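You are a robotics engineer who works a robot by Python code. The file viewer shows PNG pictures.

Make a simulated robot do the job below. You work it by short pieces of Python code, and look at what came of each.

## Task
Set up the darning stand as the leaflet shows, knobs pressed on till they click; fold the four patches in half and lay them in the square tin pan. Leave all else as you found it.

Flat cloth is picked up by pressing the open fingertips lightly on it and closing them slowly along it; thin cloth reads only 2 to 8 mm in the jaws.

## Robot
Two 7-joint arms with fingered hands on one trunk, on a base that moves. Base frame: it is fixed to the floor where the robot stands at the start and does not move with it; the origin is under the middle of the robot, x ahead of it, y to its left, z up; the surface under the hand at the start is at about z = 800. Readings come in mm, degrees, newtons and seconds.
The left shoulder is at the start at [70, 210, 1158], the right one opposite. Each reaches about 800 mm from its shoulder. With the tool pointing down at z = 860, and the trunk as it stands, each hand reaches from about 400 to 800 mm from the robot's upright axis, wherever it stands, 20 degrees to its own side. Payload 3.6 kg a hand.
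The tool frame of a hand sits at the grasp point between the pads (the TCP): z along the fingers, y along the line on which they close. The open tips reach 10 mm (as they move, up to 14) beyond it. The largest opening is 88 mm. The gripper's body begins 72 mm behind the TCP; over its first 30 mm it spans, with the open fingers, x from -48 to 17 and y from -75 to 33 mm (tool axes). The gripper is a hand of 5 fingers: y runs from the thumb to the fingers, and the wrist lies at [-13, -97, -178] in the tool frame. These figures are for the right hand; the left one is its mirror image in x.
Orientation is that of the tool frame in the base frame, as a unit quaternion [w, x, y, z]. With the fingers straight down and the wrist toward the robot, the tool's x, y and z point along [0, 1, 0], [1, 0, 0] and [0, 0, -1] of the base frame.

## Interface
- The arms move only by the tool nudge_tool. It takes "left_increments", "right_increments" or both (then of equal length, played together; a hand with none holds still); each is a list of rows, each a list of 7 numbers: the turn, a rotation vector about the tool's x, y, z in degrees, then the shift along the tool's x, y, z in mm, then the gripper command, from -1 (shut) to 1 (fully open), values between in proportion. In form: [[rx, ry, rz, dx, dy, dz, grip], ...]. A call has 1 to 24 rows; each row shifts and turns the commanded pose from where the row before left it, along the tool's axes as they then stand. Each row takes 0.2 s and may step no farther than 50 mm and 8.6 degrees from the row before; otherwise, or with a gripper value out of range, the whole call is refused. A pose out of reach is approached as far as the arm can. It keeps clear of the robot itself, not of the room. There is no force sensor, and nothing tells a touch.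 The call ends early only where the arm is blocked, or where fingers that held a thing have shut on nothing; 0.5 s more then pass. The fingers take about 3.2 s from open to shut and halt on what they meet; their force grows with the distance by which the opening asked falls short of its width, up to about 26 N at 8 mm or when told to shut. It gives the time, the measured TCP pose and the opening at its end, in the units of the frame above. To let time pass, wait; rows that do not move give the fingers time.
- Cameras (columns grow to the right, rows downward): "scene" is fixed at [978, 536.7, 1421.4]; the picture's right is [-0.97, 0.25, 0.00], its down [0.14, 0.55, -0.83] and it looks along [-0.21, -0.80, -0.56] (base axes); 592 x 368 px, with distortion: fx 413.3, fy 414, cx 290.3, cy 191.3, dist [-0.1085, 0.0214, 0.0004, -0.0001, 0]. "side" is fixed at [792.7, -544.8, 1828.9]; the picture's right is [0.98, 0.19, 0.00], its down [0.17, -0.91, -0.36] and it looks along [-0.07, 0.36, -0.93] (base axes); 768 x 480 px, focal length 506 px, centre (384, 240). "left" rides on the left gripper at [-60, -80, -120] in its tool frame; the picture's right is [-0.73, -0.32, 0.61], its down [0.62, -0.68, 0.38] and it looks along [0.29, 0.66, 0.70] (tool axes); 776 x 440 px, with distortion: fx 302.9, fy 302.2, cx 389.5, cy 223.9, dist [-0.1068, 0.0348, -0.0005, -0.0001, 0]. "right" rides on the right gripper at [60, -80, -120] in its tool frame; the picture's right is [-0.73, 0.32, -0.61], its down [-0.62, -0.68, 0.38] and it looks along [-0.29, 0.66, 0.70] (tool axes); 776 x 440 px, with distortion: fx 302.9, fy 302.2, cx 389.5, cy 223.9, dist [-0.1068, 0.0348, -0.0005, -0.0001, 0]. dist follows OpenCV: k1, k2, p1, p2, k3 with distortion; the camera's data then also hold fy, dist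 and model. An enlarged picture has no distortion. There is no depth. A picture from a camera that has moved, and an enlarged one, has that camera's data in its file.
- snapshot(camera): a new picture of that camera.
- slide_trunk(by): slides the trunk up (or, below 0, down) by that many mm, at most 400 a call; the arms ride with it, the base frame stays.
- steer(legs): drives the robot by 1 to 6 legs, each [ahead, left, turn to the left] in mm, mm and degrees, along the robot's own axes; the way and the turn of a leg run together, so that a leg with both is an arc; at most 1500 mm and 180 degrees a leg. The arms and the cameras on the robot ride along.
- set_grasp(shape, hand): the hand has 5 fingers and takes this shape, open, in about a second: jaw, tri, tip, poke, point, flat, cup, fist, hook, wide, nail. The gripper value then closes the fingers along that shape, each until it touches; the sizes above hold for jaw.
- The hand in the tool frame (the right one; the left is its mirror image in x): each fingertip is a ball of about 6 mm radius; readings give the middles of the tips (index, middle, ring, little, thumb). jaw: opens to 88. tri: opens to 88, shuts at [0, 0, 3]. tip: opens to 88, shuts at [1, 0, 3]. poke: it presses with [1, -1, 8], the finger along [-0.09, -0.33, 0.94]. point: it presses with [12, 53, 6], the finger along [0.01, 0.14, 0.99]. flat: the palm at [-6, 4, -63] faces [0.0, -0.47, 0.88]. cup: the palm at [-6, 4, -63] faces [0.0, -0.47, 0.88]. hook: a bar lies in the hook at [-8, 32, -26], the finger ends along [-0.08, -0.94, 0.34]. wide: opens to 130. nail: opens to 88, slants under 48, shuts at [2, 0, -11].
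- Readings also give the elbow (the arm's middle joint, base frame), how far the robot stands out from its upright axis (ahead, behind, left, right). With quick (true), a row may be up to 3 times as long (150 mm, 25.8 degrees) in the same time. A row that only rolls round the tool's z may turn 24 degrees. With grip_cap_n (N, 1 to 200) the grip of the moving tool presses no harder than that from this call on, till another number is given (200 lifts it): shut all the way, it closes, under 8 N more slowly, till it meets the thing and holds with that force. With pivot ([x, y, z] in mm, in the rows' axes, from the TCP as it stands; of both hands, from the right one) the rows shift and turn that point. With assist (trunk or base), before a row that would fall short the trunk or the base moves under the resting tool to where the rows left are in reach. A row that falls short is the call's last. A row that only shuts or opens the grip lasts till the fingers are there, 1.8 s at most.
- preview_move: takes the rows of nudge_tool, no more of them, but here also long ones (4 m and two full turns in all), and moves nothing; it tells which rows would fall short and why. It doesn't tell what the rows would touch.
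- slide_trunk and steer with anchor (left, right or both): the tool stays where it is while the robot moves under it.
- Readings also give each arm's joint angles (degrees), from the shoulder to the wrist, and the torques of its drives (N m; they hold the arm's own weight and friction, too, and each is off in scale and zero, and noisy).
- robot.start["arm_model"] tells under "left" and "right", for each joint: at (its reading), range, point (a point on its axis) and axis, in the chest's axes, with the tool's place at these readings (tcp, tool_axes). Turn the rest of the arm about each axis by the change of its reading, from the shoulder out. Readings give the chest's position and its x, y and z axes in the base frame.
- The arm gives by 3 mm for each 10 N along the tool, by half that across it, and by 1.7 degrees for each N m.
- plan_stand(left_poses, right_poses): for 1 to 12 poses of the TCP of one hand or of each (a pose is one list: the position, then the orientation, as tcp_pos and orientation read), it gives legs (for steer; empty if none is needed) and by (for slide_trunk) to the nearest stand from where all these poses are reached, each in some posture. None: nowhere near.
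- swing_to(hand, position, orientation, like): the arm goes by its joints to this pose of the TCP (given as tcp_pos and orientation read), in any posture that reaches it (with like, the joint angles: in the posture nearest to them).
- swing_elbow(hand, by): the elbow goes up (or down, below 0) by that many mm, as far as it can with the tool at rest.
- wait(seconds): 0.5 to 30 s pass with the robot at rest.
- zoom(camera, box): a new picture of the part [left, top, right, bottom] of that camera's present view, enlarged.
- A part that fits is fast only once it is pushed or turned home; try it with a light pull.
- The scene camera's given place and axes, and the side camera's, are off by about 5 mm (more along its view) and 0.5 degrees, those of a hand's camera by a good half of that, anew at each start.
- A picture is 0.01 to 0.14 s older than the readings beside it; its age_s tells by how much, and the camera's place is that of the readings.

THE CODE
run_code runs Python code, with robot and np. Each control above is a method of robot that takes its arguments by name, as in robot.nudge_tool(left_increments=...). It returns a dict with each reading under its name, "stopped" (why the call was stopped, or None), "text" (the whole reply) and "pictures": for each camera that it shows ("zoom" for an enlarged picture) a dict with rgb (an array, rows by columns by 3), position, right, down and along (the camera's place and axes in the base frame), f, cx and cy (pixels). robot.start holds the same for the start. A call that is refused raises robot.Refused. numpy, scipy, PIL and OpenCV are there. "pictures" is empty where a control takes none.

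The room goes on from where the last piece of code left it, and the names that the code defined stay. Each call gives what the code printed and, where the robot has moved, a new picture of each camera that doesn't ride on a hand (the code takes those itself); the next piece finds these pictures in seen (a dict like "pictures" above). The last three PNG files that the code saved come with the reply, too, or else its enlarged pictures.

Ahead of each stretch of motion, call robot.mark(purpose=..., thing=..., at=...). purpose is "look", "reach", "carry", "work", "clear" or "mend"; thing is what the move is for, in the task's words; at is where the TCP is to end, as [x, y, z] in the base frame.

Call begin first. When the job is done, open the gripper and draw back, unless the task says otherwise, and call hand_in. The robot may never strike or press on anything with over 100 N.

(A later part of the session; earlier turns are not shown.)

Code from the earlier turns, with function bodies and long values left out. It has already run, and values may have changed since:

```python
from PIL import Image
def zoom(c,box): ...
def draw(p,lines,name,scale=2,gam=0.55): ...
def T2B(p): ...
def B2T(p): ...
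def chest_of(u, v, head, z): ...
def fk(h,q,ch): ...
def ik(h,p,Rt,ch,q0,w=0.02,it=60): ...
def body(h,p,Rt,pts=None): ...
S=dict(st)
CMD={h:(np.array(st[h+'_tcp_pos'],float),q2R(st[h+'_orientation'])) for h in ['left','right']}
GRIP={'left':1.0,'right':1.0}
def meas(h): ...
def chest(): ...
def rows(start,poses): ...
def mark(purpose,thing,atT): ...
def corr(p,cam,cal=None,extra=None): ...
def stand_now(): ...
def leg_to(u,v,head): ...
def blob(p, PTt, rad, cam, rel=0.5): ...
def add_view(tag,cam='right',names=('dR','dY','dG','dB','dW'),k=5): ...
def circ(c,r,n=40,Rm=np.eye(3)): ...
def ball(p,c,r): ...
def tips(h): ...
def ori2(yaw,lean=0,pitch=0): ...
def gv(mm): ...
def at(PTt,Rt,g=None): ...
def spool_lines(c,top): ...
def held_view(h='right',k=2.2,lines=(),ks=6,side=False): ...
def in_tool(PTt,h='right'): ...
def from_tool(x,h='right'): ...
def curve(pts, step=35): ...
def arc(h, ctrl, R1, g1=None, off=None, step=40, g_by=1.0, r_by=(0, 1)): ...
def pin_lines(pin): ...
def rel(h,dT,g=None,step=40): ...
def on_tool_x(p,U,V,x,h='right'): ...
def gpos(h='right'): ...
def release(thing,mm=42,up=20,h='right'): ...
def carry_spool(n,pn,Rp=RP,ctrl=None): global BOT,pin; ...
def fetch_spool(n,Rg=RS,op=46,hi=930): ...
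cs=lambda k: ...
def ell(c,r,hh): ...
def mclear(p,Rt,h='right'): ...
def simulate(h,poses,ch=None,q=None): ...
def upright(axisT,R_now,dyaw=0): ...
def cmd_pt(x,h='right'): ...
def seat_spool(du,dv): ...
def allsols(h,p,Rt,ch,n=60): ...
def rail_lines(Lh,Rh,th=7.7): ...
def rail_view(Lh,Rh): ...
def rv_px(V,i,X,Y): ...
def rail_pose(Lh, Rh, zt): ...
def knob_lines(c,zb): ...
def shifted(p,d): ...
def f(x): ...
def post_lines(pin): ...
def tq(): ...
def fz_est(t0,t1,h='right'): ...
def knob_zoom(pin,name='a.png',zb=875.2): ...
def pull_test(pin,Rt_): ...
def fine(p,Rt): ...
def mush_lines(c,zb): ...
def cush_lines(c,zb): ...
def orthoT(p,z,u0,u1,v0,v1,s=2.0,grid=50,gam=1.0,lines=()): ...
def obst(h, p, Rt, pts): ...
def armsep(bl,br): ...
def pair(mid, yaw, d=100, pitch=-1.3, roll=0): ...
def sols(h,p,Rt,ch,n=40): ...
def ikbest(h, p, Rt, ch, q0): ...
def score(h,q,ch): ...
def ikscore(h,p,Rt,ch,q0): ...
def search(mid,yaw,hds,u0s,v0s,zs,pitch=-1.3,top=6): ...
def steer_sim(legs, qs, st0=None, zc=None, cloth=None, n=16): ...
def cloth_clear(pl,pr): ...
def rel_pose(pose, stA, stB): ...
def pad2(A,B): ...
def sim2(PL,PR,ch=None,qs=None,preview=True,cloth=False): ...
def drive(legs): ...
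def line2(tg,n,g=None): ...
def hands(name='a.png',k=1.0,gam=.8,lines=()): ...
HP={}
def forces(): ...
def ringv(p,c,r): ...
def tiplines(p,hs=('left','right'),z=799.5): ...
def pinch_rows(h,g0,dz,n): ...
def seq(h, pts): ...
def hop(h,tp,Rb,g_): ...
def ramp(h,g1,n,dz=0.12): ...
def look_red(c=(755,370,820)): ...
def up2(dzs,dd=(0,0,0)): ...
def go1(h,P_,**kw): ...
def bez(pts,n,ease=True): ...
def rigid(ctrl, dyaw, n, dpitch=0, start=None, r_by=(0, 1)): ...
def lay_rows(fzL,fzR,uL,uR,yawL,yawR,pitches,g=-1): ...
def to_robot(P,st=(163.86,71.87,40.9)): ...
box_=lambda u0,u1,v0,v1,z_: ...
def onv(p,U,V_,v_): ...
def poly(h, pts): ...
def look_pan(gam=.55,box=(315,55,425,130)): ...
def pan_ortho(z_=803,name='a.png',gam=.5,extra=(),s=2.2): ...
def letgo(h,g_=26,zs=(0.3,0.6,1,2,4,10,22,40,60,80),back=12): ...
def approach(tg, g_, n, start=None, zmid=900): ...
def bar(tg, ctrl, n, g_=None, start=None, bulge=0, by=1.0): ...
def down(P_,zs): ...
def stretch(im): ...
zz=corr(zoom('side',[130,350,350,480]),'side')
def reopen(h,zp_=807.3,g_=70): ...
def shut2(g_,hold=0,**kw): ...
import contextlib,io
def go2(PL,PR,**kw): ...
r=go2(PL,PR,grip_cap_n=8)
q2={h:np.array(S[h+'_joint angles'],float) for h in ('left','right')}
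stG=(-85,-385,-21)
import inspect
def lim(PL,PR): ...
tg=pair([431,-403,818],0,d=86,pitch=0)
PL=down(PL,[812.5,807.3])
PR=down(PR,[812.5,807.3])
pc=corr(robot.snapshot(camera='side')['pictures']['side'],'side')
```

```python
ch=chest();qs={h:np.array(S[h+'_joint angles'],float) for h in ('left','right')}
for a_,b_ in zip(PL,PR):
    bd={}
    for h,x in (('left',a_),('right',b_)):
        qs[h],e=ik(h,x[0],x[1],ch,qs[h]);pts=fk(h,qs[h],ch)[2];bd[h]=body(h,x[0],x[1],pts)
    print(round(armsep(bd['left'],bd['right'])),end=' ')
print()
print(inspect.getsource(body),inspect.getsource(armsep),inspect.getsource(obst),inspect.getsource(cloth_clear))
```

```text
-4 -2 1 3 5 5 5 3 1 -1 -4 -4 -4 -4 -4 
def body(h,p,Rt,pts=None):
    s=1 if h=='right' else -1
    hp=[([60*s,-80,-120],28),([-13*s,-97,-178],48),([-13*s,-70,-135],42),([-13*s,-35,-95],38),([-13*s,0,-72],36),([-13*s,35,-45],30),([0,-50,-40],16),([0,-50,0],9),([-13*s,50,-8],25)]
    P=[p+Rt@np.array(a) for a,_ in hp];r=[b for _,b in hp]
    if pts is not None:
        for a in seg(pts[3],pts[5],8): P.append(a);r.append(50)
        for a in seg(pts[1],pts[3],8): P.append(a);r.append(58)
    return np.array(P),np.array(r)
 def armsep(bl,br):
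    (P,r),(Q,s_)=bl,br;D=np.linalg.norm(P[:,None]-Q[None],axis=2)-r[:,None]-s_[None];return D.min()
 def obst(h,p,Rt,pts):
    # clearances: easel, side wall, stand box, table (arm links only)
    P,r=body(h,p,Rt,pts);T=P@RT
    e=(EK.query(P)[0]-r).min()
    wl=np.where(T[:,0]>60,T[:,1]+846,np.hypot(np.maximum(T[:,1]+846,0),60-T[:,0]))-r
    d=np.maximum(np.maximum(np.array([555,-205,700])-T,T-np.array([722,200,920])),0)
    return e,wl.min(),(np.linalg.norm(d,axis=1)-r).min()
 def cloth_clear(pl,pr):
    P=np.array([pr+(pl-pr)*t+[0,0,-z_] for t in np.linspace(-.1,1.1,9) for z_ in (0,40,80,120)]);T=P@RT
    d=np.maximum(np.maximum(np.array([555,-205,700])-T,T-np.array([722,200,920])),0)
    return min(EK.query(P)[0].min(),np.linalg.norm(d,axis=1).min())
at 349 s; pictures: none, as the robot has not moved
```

```python
mark('reach','green patch',[431,-403,807])
r=go2(PL,PR,grip_cap_n=10)
for h in CMD: print(h,(B2T(meas(h)[0])-B2T(CMD[h][0])).round(1))
hands('a.png',k=1,gam=.6)
```

```text
left t 352.3 tcpT [ 430.1 -317.   809.9] err [-0.9 -0.   2.6] rot [-0.  -0.3 -0.1] gap 68.8 q [  66.   50. -116.  106.   14.  -63.  114.] elbT [ 312.4  -76.  1170. ]
right t 352.3 tcpT [ 431.  -488.9  809.9] err [0.  0.1 2.6] rot [-0.1 -0.3  0. ] gap 69.8 q [  68.    2. -116.   71.   30.  -46.   85.] elbT [ 174.2 -692.3 1143. ]
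left [-0.9 -0.   2.6]
right [0.  0.1 2.6]
at 352 s; pictures: scene, side, a.png
```

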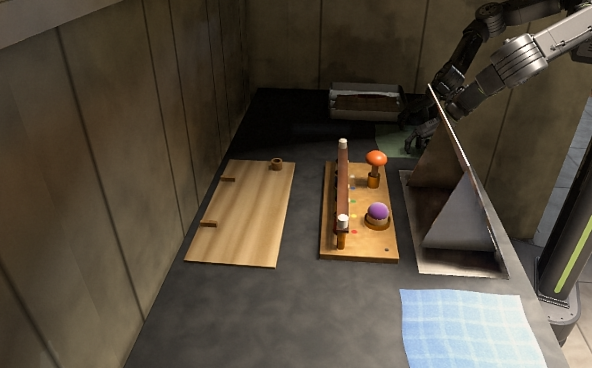

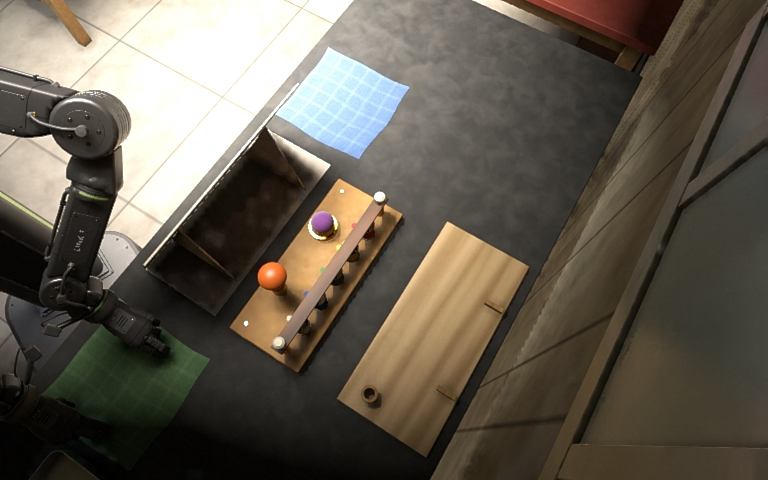

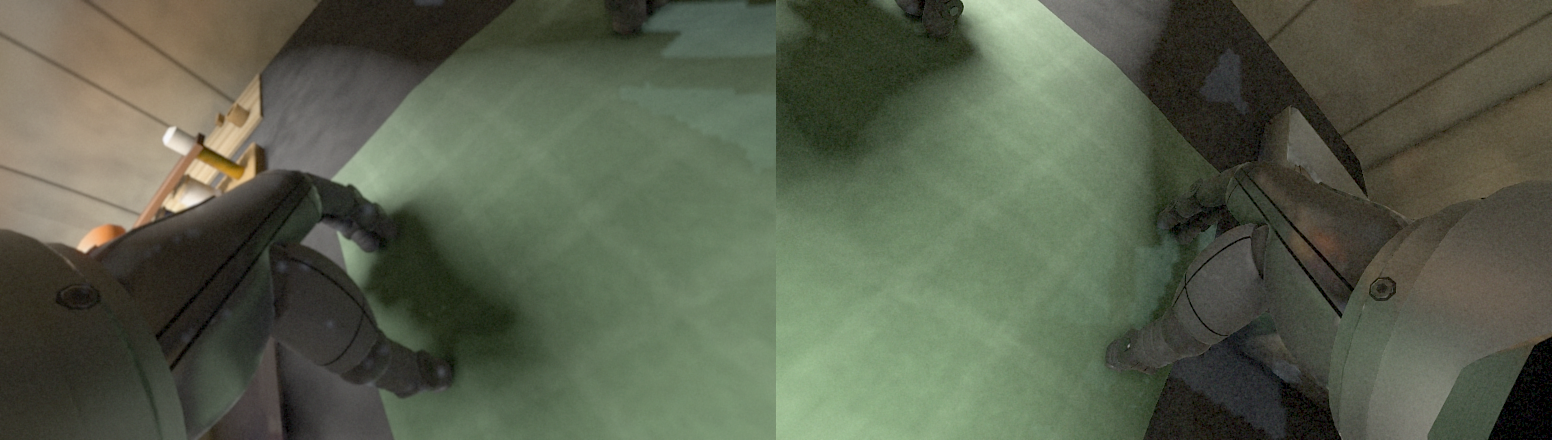

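```python
mark('work','green patch',[431,-403,807])
r=shut2(32,grip_cap_n=10)
for h in CMD: print(h,B2T(CMD[h][0]).round(1),GRIP[h])
hands('a.png',k=1,gam=.6)
```

```text
left t 353.9 tcpT [ 432.5 -317.   809.2] err [1.5 0.  1.9] rot [-0.1 -0.1 -0.1] gap 29.5 q [  66.   50. -116.  106.   14.  -63.  114.] elbT [ 312.4  -76.  1170. ]
right t 353.9 tcpT [ 433.7 -488.5  810.1] err [2.7 0.5 2.8] rot [ 0.1 -0.5  0. ] gap 27.4 q [  68.    2. -115.   71.   30.  -46.   85.] elbT [ 174.5 -693.2 1143.1]
left [ 431.  -317.   807.3] -0.2727272727272727
right [ 431.  -489.   807.3] -0.2727272727272727
at 354 s; pictures: scene, side, a.png
```

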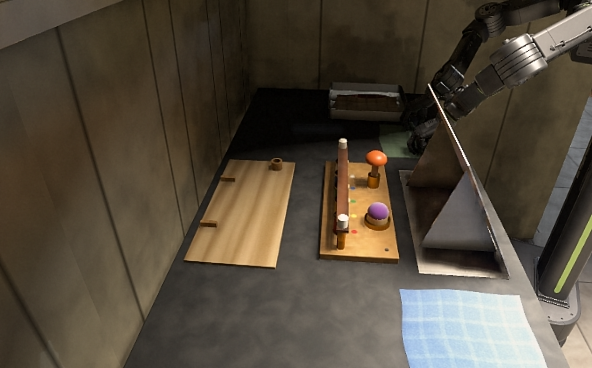

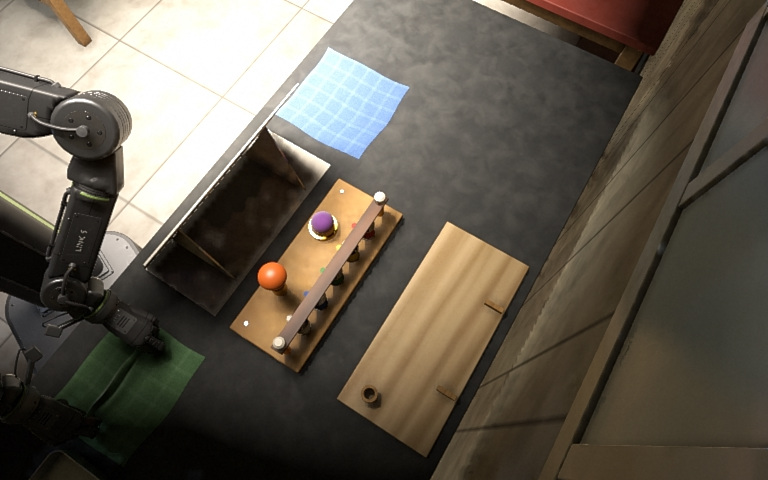

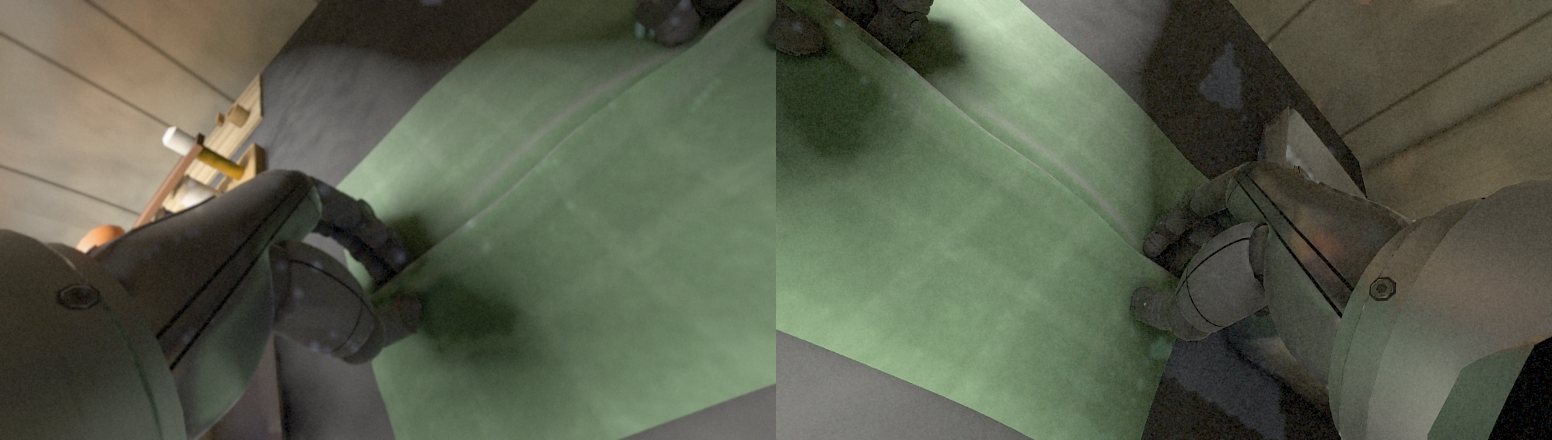

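```python
r=shut2(0,grip_cap_n=8)
for h in CMD: print(h,B2T(CMD[h][0]).round(1),GRIP[h])
hands('a.png',k=1,gam=.6)
```

```text
left t 355.2 tcpT [ 432.8 -317.   809.9] err [1.8 0.  2.6] rot [-0.1 -0.3  0. ] gap 17.6 q [  66.   50. -116.  106.   14.  -63.  114.] elbT [ 312.   -75.1 1170. ]
right t 355.2 tcpT [ 432.6 -488.8  809.7] err [1.6 0.2 2.4] rot [ 0.1 -0.5 -0.1] gap 17.3 q [  68.    2. -115.   71.   30.  -46.   86.] elbT [ 173.6 -693.6 1143. ]
left [ 431.  -317.   807.3] -1
right [ 431.  -489.   807.3] -1
at 356 s; pictures: scene, side, a.png
```

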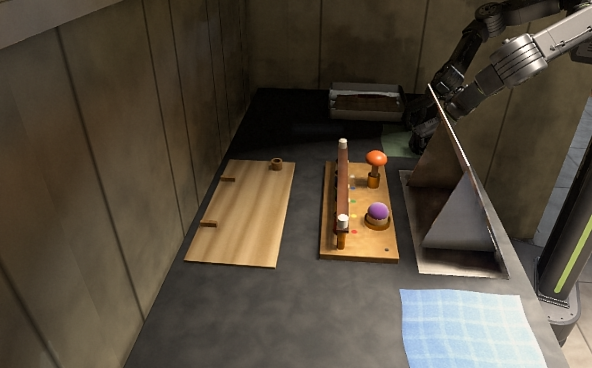

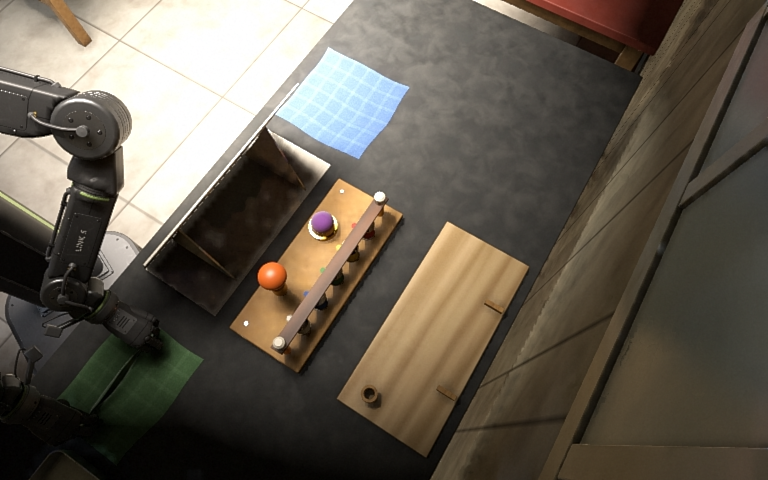

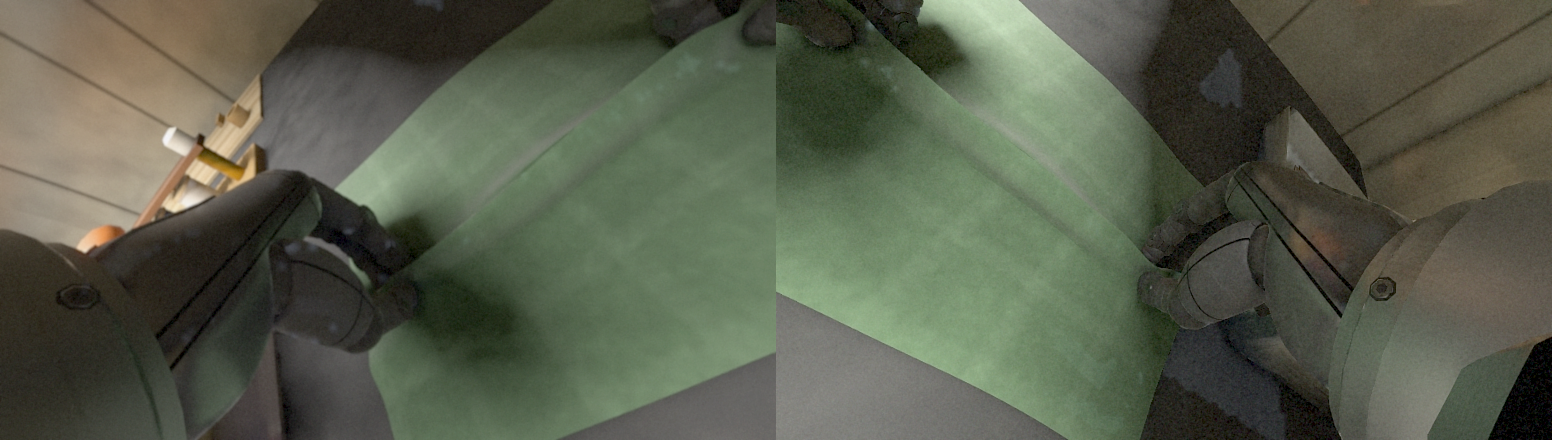

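```python
r=robot.snapshot(camera='left');print([k for k in r.keys()]);print(r['text'][:900])
hands('a.png',k=3,gam=.6)
```

```text
['stopped', 'text', 'taken', 'pictures']
taken
at 356 s; pictures: a.png
```

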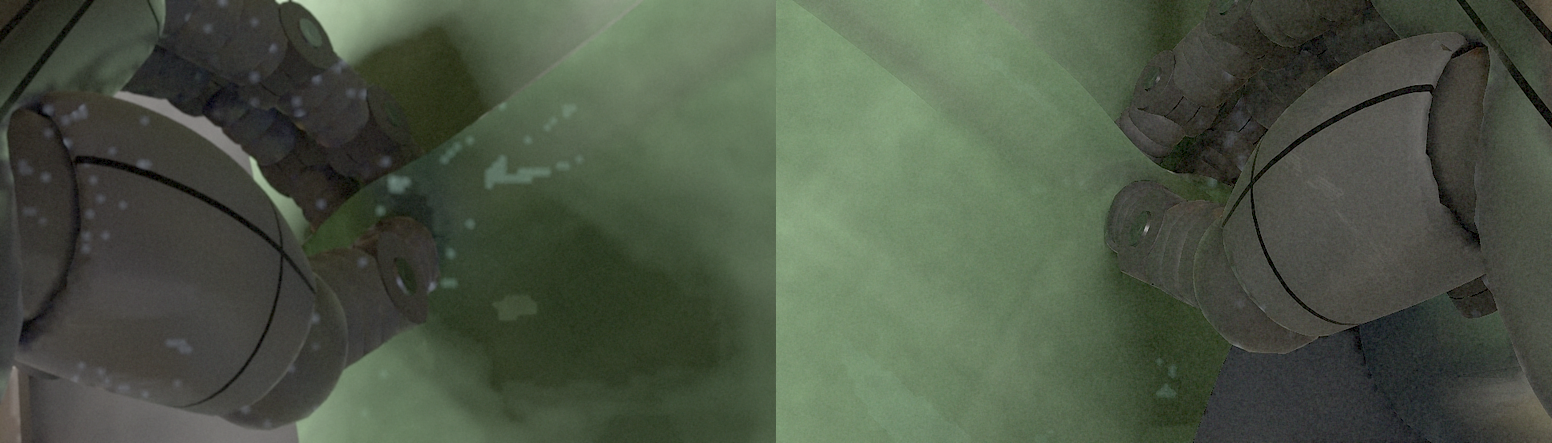

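```python
r=go2(*up2([1,2,2,2]),grip_cap_n=8)
for h in CMD: print(h,B2T(CMD[h][0]).round(1),GRIP[h])
hands('a.png',k=2,gam=.6)
```

```text
left t 357.2 tcpT [ 431.3 -316.9  810.6] err [0.3 0.1 1.3] rot [-0.1 -0.2  0. ] gap 8.6 q [  66.   51. -116.  107.   14.  -63.  114.] elbT [ 312.   -75.1 1171. ]
right t 357.2 tcpT [ 432.4 -489.4  810.9] err [ 1.4 -0.4  1.6] rot [-0.  -0.3 -0.1] gap 7.2 q [  68.    2. -115.   71.   30.  -47.   85.] elbT [ 174.  -694.5 1144. ]
left [ 431.  -317.   809.3] -1
right [ 431.  -489.   809.3] -1
at 357 s; pictures: scene, side, a.png
```

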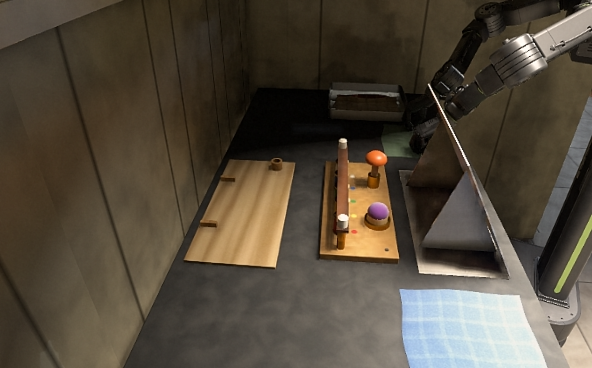

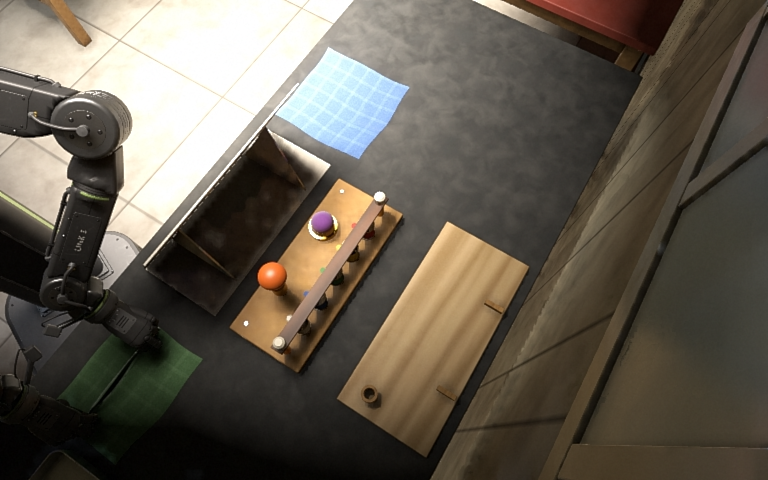

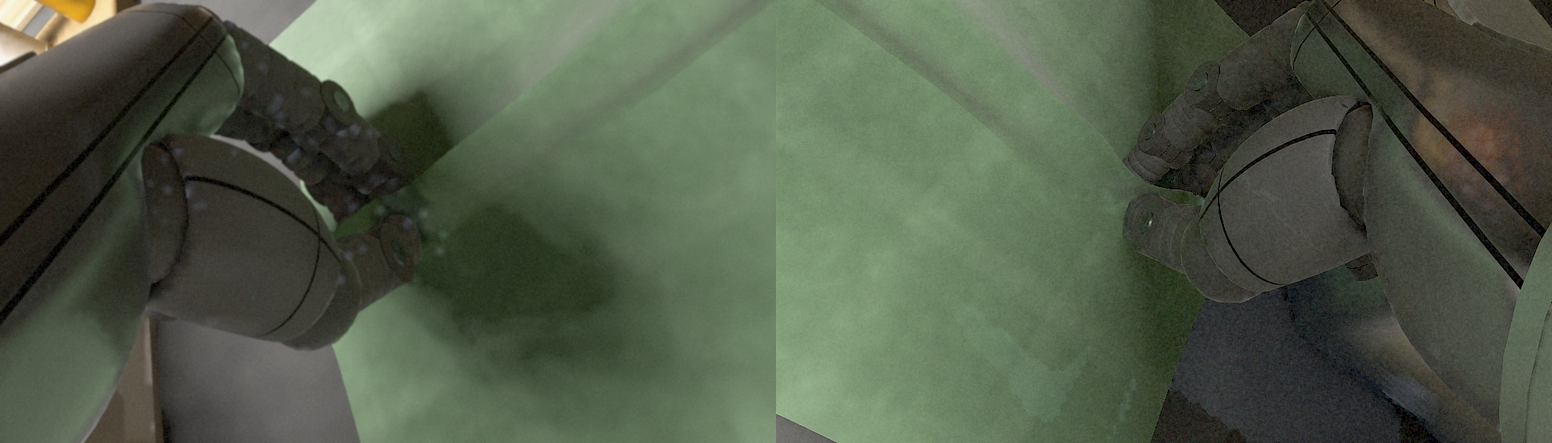

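```python
mark('work','green patch',[431,-403,850])
r=go2(*up2([1.2,3,6,11,18,28,40]),grip_cap_n=8)
hands('a.png',k=1,gam=.6)
```

```text
left t 360.0 tcpT [ 431.  -317.4  848.6] err [ 0.  -0.4 -0.7] rot [-0.1 -0.1 -0.1] gap 7.6 q [  71.   54. -116.  113.   18.  -66.  111.] elbT [ 312.4  -62.1 1191. ]
right t 360.0 tcpT [ 431.5 -488.1  849.6] err [0.5 0.9 0.3] rot [-0.1 -0.1  0. ] gap 5.0 q [  72.    5. -113.   79.   34.  -51.   84.] elbT [ 178.3 -708.9 1166. ]
at 360 s; pictures: scene, side, a.png
```

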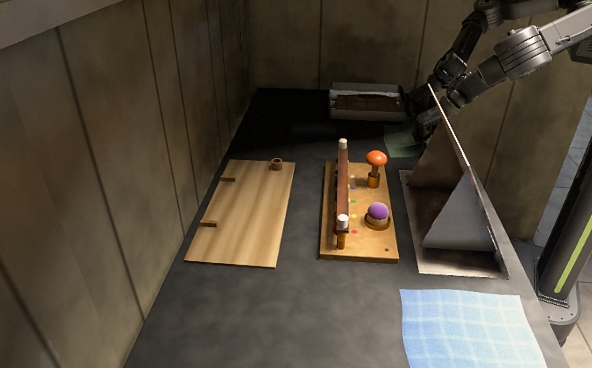

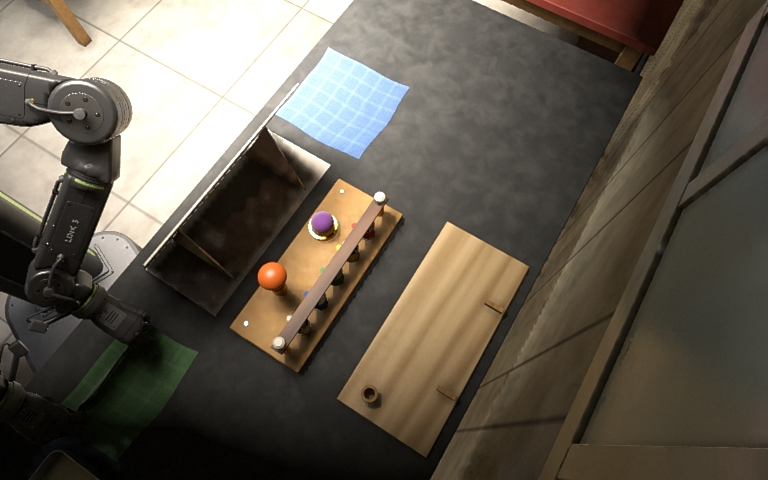

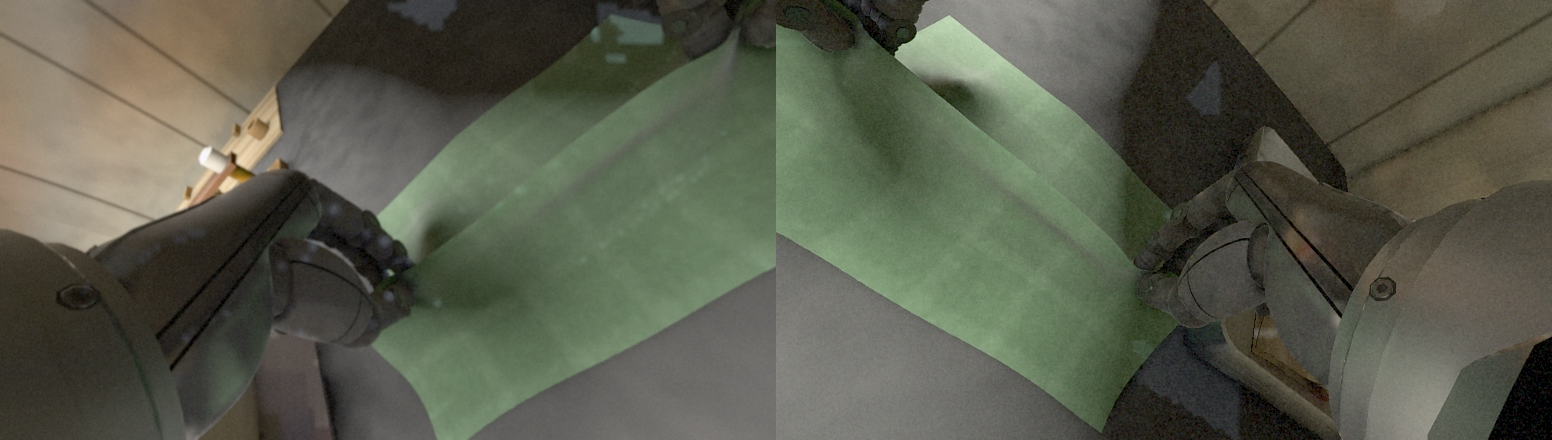

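```python
stA=stand_now();stB=(183,-300,-57)
hv=pair([579,-490,965],-90,d=85,pitch=12)
tgA={h:rel_pose(hv[h],stB,stA) for h in hv}
for h in tgA: print(h,B2T(tgA[h][0]).round())
UL,UR=up2([18,40,64])
st={'left':UL[-1][:2],'right':UR[-1][:2]}
mid=B2T((tgA['left'][0]+tgA['right'][0])/2);print(mid.round())
BL,BR=bar(tgA,[[431,-403,960],[mid[0]+20,mid[1]+10,968]],12,start=st)
PL,PR=UL+BL,UR+BR
lim(PL,PR);qs=sim2(PL,PR,cloth=True)
lg=leg_to(*stB);print(lg,steer_sim([lg],qs,cloth=True))
for a_,b_ in zip(PL,PR): print(B2T(a_[0]).round(),B2T(b_[0]).round())
```

```text
left [ 415. -253.  965.]
right [ 278. -353.  965.]
[ 346. -303.  965.]
left 15 max turn 5.81 max step 24.0
right 15 max turn 5.81 max step 28.4
15 rows err 0.013 sep -6 cloth 24
   left margin,easel,wall,stand [ 10.   5. 441.  88.] q [  97.   78. -120.  120.   73.  -45.   14.] elbow [ 246.   32. 1266.]
   right margin,easel,wall,stand [  1. 158.  62. 277.] q [ 100.  -22. -116.   95.   84.  -80.  151.] elbow [ 213. -571. 1305.]
every row is in reach
left fingertips at the last pose, as now bent (base frame): [[292.0, -391.0, 960.0], [307.0, -390.0, 961.0], [321.0, -385.0, 1018.0], [329.0, -383.0, 1023.0], [296.0, -381.0, 965.0]]
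right fingertips at the last pose, as now bent (base frame): [[143.0, -430.0, 961.0], [130.0, -437.0, 961.0], [116.0, -442.0, 1019.0], [107.0, -443.0, 1024.0], [133.0, -423.0, 965.0]]
[158.7766271138901, 238.0986990974312, -36.3] ({'left': [10.0, 284.0, 96.0], 'right': [108.0, 165.0, 221.0]}, 44, 'umax', 183, array([ 183., -300.,  -57.]))
[ 431. -317.  867.] [ 431. -489.  867.]
[ 431. -317.  889.] [ 431. -489.  889.]
[ 431. -317.  913.] [ 431. -489.  913.]
[ 434. -316.  920.] [ 427. -488.  920.]
[ 438. -314.  928.] [ 419. -484.  928.]
[ 440. -307.  937.] [ 408. -476.  937.]
[ 440. -298.  945.] [ 394. -463.  945.]
[ 438. -286.  952.] [ 377. -446.  952.]
[ 435. -273.  958.] [ 357. -426.  958.]
[ 430. -261.  962.] [ 338. -405.  962.]
[ 425. -252.  964.] [ 320. -387.  964.]
[ 421. -247.  965.] [ 304. -372.  965.]
[ 417. -247.  966.] [ 292. -362.  966.]
[ 416. -249.  965.] [ 283. -356.  965.]
[ 415. -253.  965.] [ 278. -353.  965.]
at 360 s; pictures: scene, side
```

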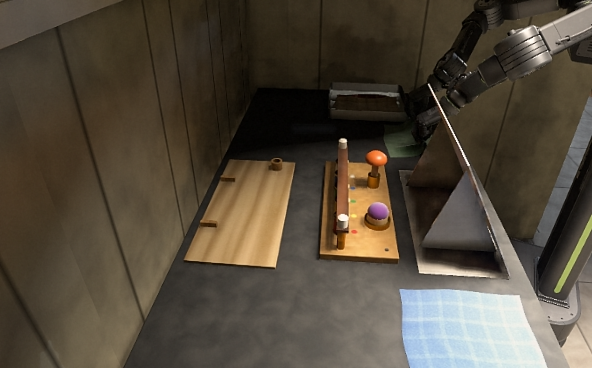

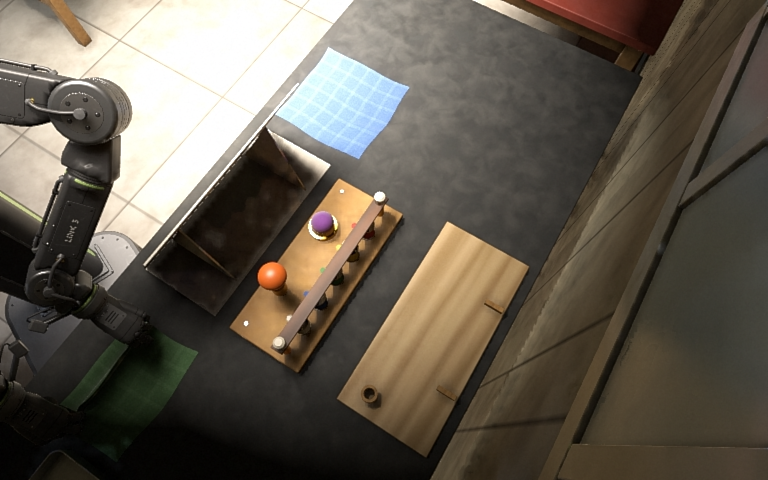

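```python
def quiet(f,*a,**k):
    b_=io.StringIO()
    with contextlib.redirect_stdout(b_): r_=f(*a,**k)
    return r_,b_.getvalue()
for stB,hvm,yw in [((183,-250,-57),[579,-495,965],-90),((183,-240,-57),[579,-490,965],-80),((165,-250,-55),[579,-490,965],-80),((150,-250,-52),[579,-490,965],-80),((183,-270,-57),[590,-490,965],-75)]:
    hv=pair(hvm,yw,d=85,pitch=10)
    tgA={h:rel_pose(hv[h],stB,stA) for h in hv}
    mid=B2T((tgA['left'][0]+tgA['right'][0])/2)
    BL,BR=bar(tgA,[[431,-403,960],[mid[0]+10,mid[1]-10,968]],10,start=st)
    PL,PR=UL+BL,UR+BR
    print('==',stB,hvm,yw,mid.round())
    qs=sim2(PL,PR,cloth=True,preview=False)
    lg=leg_to(*stB);print(np.round(lg),steer_sim([lg],qs,cloth=True))
    chB=chest_of(*stB,S['chest position'][2])
    LL=[(T2B([664,-f_,z_]),ori2(-90,0,p_),-1) for f_,z_,p_ in [(500,950,8),(520,935,8),(580,915,9),(620,900,10),(650,860,13),(695,835,15),(695,900,15)]]
    RR=[(T2B([494,-f_,z_]),ori2(-90,0,p_),-1) for f_,z_,p_ in [(500,950,14),(520,935,14),(580,915,15),(620,900,15),(650,860,16),(695,835,17),(695,900,17)]]
    sim2(LL,RR,ch=chB,qs=qs)
```

```text
== (183, -250, -57) [579, -495, 965] -90 [ 379. -347.  965.]
13 rows err 0.0 sep -6 cloth 76
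   left margin,easel,wall,stand [ 10.  30. 441.  98.] q [  98.   68. -121.  113.   74.  -41.   18.] elbow [ 286.   -4. 1272.]
   right margin,easel,wall,stand [  1. 155.  62. 280.] q [ 100.  -17. -118.   95.   81.  -80.  146.] elbow [ 215. -600. 1306.]
[127. 278. -36.] ({'left': [34.0, 278.0, 110.0], 'right': [121.0, 190.0, 229.0]}, 93, 'umax', 183, array([ 183., -250.,  -57.]))
7 rows err 0.0 sep -6 cloth 
   left margin,easel,wall,stand [ 26. 123.  76. 239.] q [  81.   22. -112.   52.  102.  -43.   -5.] elbow [ 631. -384. 1216.]
   right margin,easel,wall,stand [  5. 203.  74. 248.] q [  90.   -0. -126.   69.   81.  -62.  110.] elbow [ 233. -664. 1252.]
== (183, -240, -57) [579, -490, 965] -80 [ 382. -351.  965.]
13 rows err 0.0 sep -6 cloth 68
   left margin,easel,wall,stand [ 10.  30. 441.  98.] q [  96.   70. -119.  117.   65.  -45.   34.] elbow [ 278.    4. 1268.]
   right margin,easel,wall,stand [  1. 165.  62. 280.] q [  97.  -11. -116.   97.   73.  -80.  135.] elbow [ 215. -631. 1293.]
[121. 286. -36.] ({'left': [30.0, 301.0, 110.0], 'right': [131.0, 160.0, 236.0]}, 81, 'umax', 183, array([ 183., -240.,  -57.]))
7 rows err 0.0 sep -6 cloth 
   left margin,easel,wall,stand [ 27. 118.  76. 239.] q [  80.   20. -110.   48.  102.  -44.   -7.] elbow [ 622. -383. 1209.]
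   right margin,easel,wall,stand [  1. 203.  74. 248.] q [  87.    1. -121.   68.   78.  -64.  108.] elbow [ 225. -658. 1240.]
== (165, -250, -55) [579, -490, 965] -80 [ 392. -349.  965.]
13 rows err 0.0 sep -6 cloth 73
   left margin,easel,wall,stand [ 10.  24. 441.  98.] q [  96.   69. -119.  113.   69.  -43.   28.] elbow [ 282.   -1. 1270.]
   right margin,easel,wall,stand [  1. 155.  62. 280.] q [  97.  -12. -116.   94.   74.  -80.  136.] elbow [ 215. -623. 1292.]
[117. 264. -34.] ({'left': [27.0, 301.0, 108.0], 'right': [128.0, 167.0, 234.0]}, 87, 'umax', 165, array([ 165., -250.,  -55.]))
7 rows err 0.001 sep -6 cloth 
   left margin,easel,wall,stand [  9. 121.  76. 239.] q [  79.   18. -108.   42.  104.  -46.  -13.] elbow [ 600. -386. 1203.]
   right margin,easel,wall,stand [  1. 203.  74. 248.] q [  87.    1. -121.   66.   79.  -65.  109.] elbow [ 225. -664. 1239.]
== (150, -250, -52) [579, -490, 965] -80 [ 406. -367.  965.]
13 rows err 0.0 sep -6 cloth 92
   left margin,easel,wall,stand [ 10.  37. 441.  98.] q [  96.   63. -119.  108.   74.  -42.   24.] elbow [ 300.  -22. 1273.]
   right margin,easel,wall,stand [  1. 154.  62. 275.] q [  97.  -11. -117.   93.   75.  -80.  135.] elbow [ 215. -631. 1292.]
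[111. 251. -31.] ({'left': [41.0, 301.0, 115.0], 'right': [136.0, 160.0, 238.0]}, 112, 'umax', 150, array([ 150., -250.,  -52.]))
7 rows err 0.178 sep -6 cloth 
   left margin,easel,wall,stand [  1. 115.  76. 239.] q [ 73.  -2. -97.   3. 110. -55. -39.] elbow [ 504. -429. 1179.]
   right margin,easel,wall,stand [  1. 203.  74. 248.] q [  87.    2. -121.   65.   79.  -65.  109.] elbow [ 225. -666. 1239.]
== (183, -270, -57) [590, -490, 965] -75 [ 373. -321.  965.]
13 rows err 0.0 sep -6 cloth 32
   left margin,easel,wall,stand [ 10.   8. 441.  90.] q [  95.   78. -118.  121.   62.  -47.   36.] elbow [ 247.   32. 1263.]
   right margin,easel,wall,stand [  1. 158.  62. 277.] q [  96.  -14. -115.   95.   72.  -80.  132.] elbow [ 216. -614. 1288.]
[140. 262. -36.] ({'left': [5.0, 311.0, 88.0], 'right': [119.0, 158.0, 229.0]}, 44, 'umax', 183, array([ 183., -270.,  -57.]))
7 rows err 0.0 sep -6 cloth 
   left margin,easel,wall,stand [ 27. 132.  76. 239.] q [  83.   27. -113.   60.   98.  -42.   -0.] elbow [ 647. -385. 1222.]
   right margin,easel,wall,stand [  1. 203.  74. 248.] q [  89.   -0. -123.   73.   78.  -64.  114.] elbow [ 232. -684. 1249.]
at 360 s; pictures: none, as the robot has not moved
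```

```python
stB=(183,-252,-57)
hv={'left':(T2B([664,-497,965]),ori2(-90,0,9)),'right':(T2B([494,-497,965]),ori2(-90,0,14))}
tgA={h:rel_pose(hv[h],stB,stA) for h in hv}
mid=B2T((tgA['left'][0]+tgA['right'][0])/2)
BL,BR=bar(tgA,[[431,-403,960],[mid[0]+10,mid[1]-10,968]],11,start=st)
PL,PR=UL+BL,UR+BR
lim(PL,PR);(qs,txt)=quiet(sim2,PL,PR,cloth=True);print(txt[:700])
print(steer_sim([leg_to(*stB)],qs,cloth=True))
if 'every row is in reach' in txt:
    mark('carry','green patch',mid)
    r=go2(PL,PR,grip_cap_n=8)
    hands('a.png',k=1,gam=.6)
```

```text
left 14 max turn 6.3 max step 24.0
right 14 max turn 6.42 max step 24.0
14 rows err 0.0 sep -5 cloth 76
   left margin,easel,wall,stand [ 10.  29. 441.  98.] q [  98.   68. -121.  113.   74.  -40.   18.] elbow [ 283.   -2. 1272.]
   right margin,easel,wall,stand [  1. 157.  62. 280.] q [  97.  -13. -116.   95.   80.  -80.  143.] elbow [ 215. -619. 1295.]
every row is in reach
left fingertips at the last pose, as now bent (base frame): [[307.0, -444.0, 960.0], [321.0, -443.0, 962.0], [335.0, -436.0, 1019.0], [343.0, -433.0, 1023.0], [310.0, -434.0, 965.0]]
right fingertips at the last pose, as now bent (base frame): [[158.0, -483.0, 961.0], [144.0, -490.0, 961.0], [132.0, -497.0, 1019.0], [122.0, -498.0, 1023.0], [148.0, -476.0, 965.0]]

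({'left': [33.0, 276.0, 110.0], 'right': [129.0, 172.0, 232.0]}, 93, 'umax', 183, array([ 183., -252.,  -57.]))
left t 363.6 tcpT [ 447.  -297.5  964.7] err [-0.3 -0.4 -0.3] rot [-0.2 -0.3 -0.1] gap 2.2 q [  97.   69. -120.  114.   73.  -40.   19.] elbT [ 278.9   -2.1 1271. ]
right t 363.6 tcpT [ 311.  -396.3  965.1] err [0.8 1.4 0.1] rot [-0.1 -0.1 -0.1] gap 0.7 q [  97.  -13. -115.   95.   80.  -81.  143.] elbT [ 213.9 -619.4 1293. ]
at 364 s; pictures: scene, side, a.png
```

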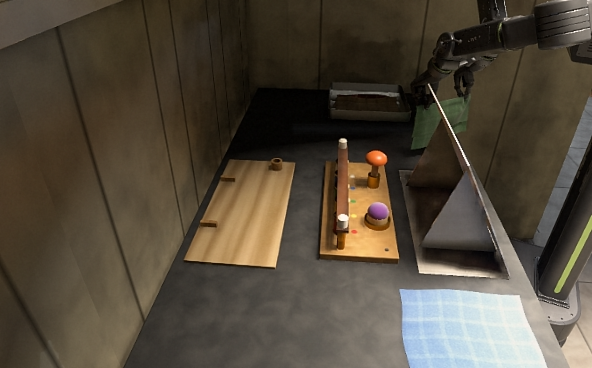

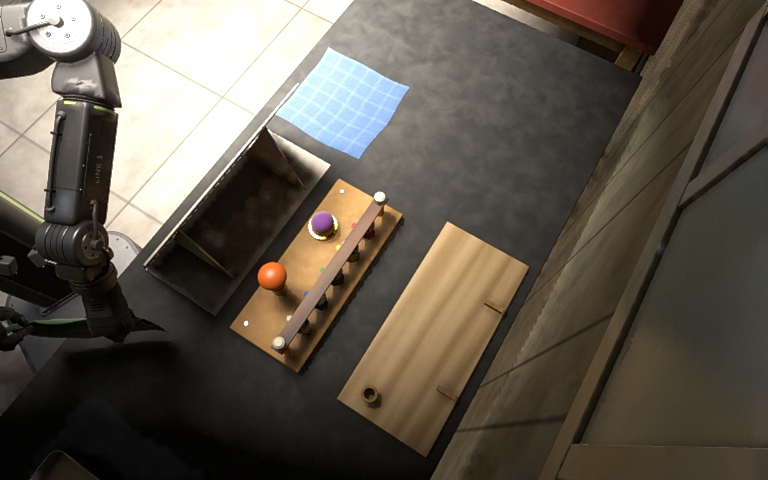

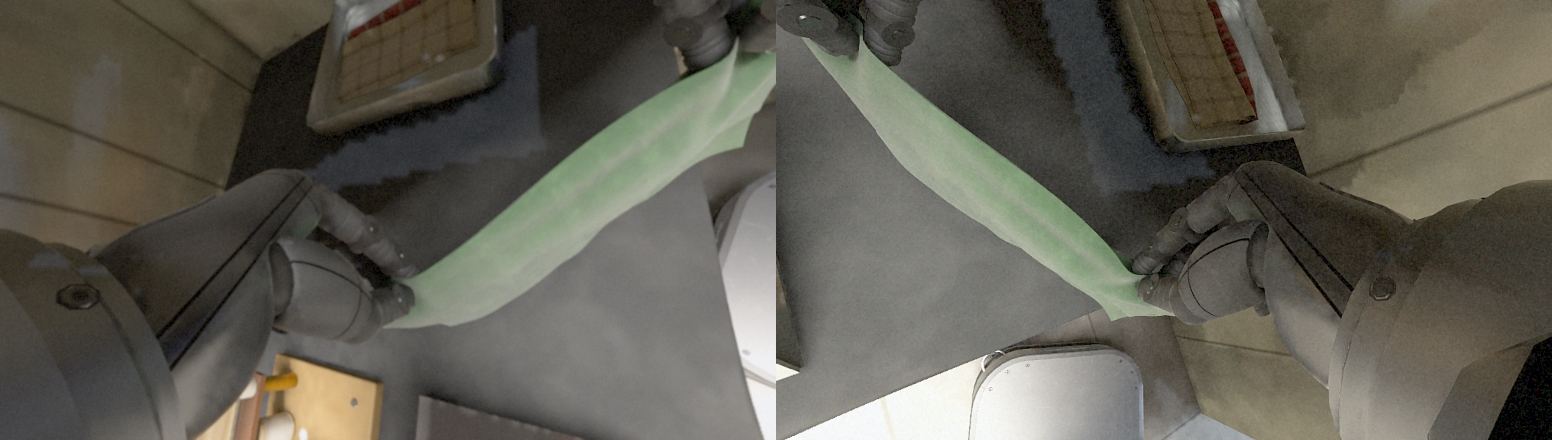

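```python
mark('carry','green patch',[579,-497,965])
r=drive([leg_to(*stB)])
GRIP['left']=GRIP['right']=-1
print(stand_now())
for h in CMD: print(h,B2T(CMD[h][0]).round(1),S[h+'_opening'] if h+'_opening' in S else '')
zp=look_pan(box=(315,55,435,155))
```

```text
stand [ 183.1 -249.1  -56.6] chest z 1269.2
(np.float64(183.09644753933443), np.float64(-249.11722320721978), np.float64(-56.60000000000001))
left [ 664.9 -494.5  964.7] 
right [ 496.5 -495.1  965.1]
at 367 s; pictures: scene, side, a.png, b.png
```

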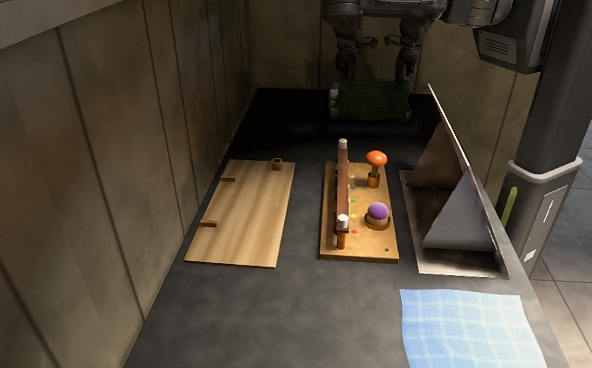

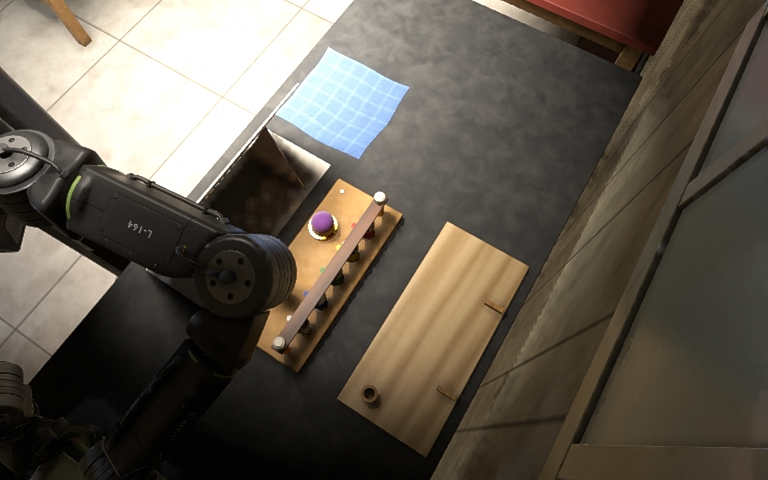

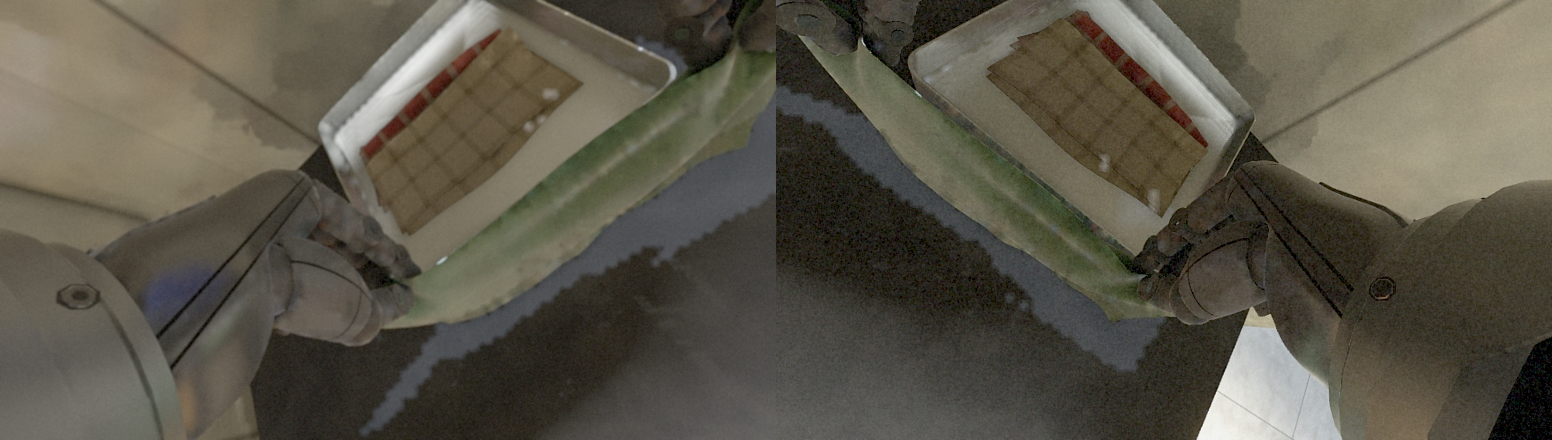

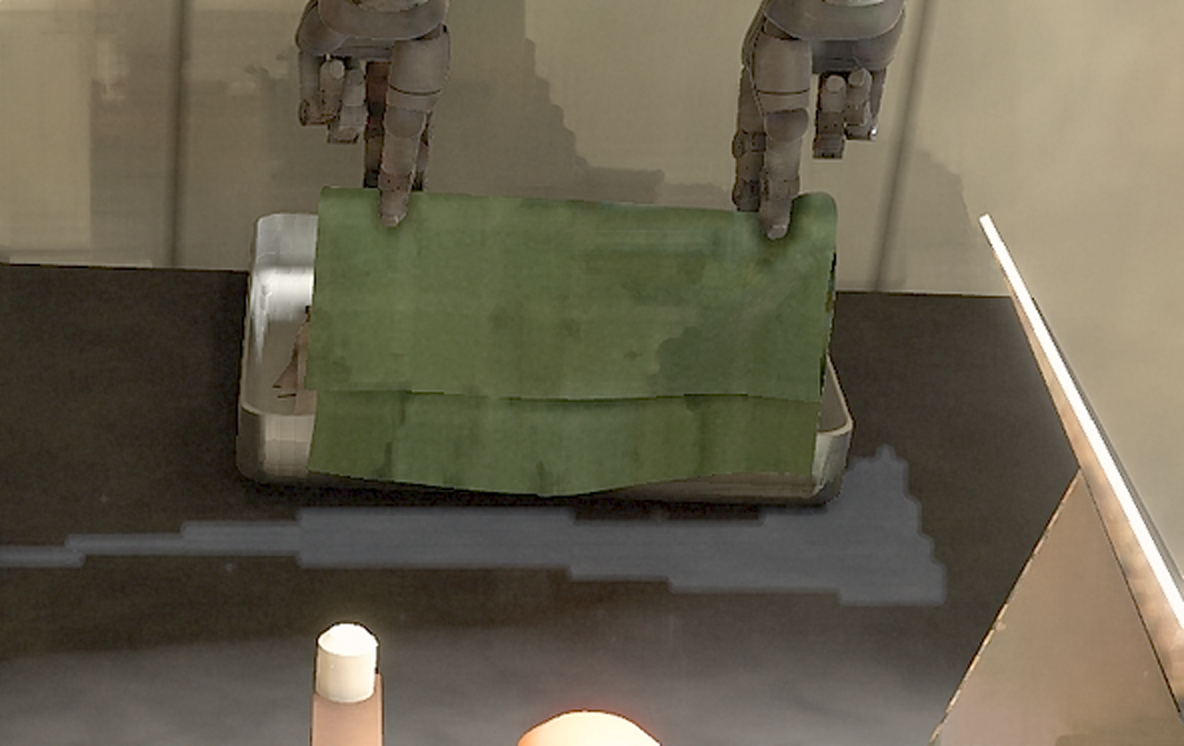

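```python
for nm,(U,V_) in dict(topL=(322,188),topM=(560,198),topR=(830,196),shL=(305,389),shM=(560,398),shR=(822,400),loL=(309,470),loM=(545,496),loR=(812,472),thL=(392,225),thR=(776,237)).items():
    print(nm,onv(zp,U/2,V_/2,-495).round(1),onv(zp,U/2,V_/2,-480).round(1))
hands('a.png',k=1,gam=.55)
```

```text
topL [ 695.2 -495.   968.7] [ 695.5 -480.   973.7]
topM [ 588.1 -495.   967.1] [ 589.5 -480.   972.1]
topR [ 469.  -495.   971.4] [ 471.8 -480.   976.4]
shL [ 697.3 -495.   871.9] [ 697.6 -480.   878. ]
shM [ 578.1 -495.   871.7] [ 579.7 -480.   877.8]
shR [ 457.9 -495.   874.9] [ 460.8 -480.   881. ]
loL [ 693.1 -495.   830.9] [ 693.4 -480.   837.5]
loM [ 580.  -495.   821.9] [ 581.6 -480.   828.5]
loR [ 457.1 -495.   838.9] [ 460.  -480.   845.4]
thL [ 662.4 -495.   952.4] [ 663.  -480.   957.6]
thR [ 490.  -495.   951.9] [ 492.5 -480.   957.1]
at 367 s; pictures: a.png
```

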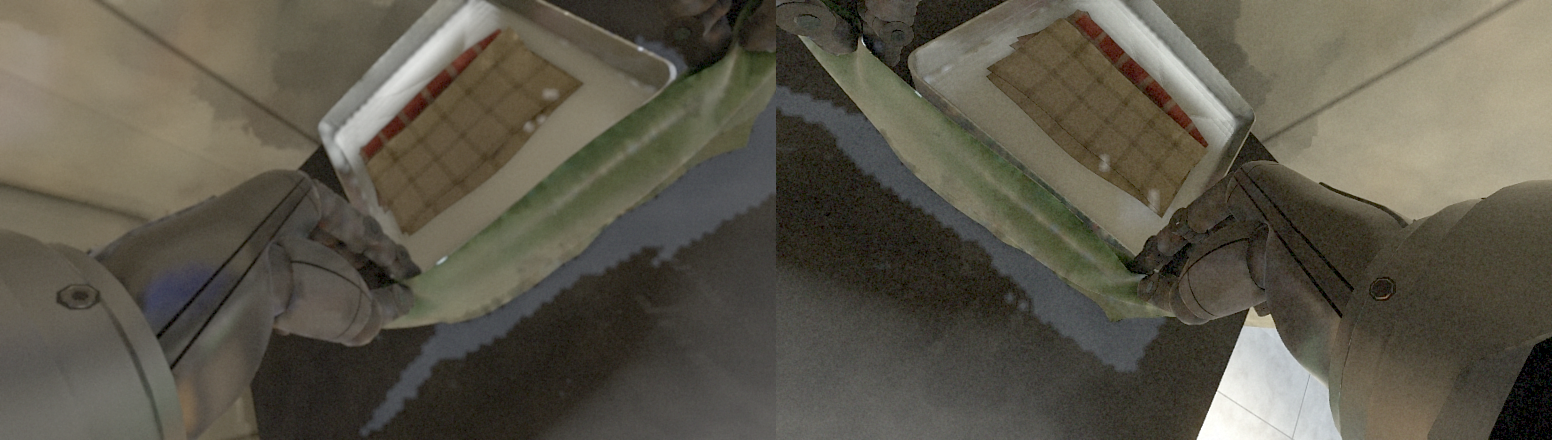

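```python
PL=poly('left',[(667,-520,950,-90,9,2),(668,-550,940,-90,9,2),(668,-600,920,-90,10,3),(668,-635,908,-90,11,2),(668,-655,904,-90,11,2)])
PR=poly('right',[(498,-520,946,-90,14,2),(498,-550,934,-90,14,2),(498,-600,914,-90,14,3),(498,-635,902,-90,15,2),(498,-655,898,-90,15,2)])
lim(PL,PR);(qs,txt)=quiet(sim2,PL,PR);print(txt[:420])
if 'every row is in reach' in txt:
    mark('carry','green patch',[583,-655,901])
    r=go2(PL,PR,grip_cap_n=8)
    zp=look_pan(box=(315,50,425,130))
```

```text
left 11 max turn 0.5 max step 18.5
right 11 max turn 0.5 max step 18.5
11 rows err 0.0 sep -6 cloth 
   left margin,easel,wall,stand [ 27. 143. 115. 248.] q [  85.   35. -115.   73.   90.  -36.    7.] elbow [ 673. -333. 1231.]
   right margin,easel,wall,stand [  2. 212. 116. 256.] q [  90.   -2. -124.   77.   76.  -66.  121.] elbow [ 245. -664. 1252.]
every row is in reach
left fingertips at the last pose, as now bent (base frame): [[383.0, -850.0, 899.0], [396.0, -859.0, 900.0], [410.0
left t 370.3 tcpT [ 667.8 -655.3  903.6] err [-0.2 -0.3 -0.4] rot [-0.1 -0.1  0.2] gap 2.2 q [  85.   35. -114.   74.   89.  -36.    8.] elbT [ 671.4 -331.2 1233. ]
right t 370.3 tcpT [ 498.2 -655.4  898.2] err [ 0.2 -0.4  0.2] rot [ 0.1 -0.2  0.1] gap 0.7 q [  85.    1. -117.   78.   69.  -72.  120.] elbT [ 229.7 -672.2 1230. ]
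at 370 s; pictures: scene, side, a.png, b.png
```

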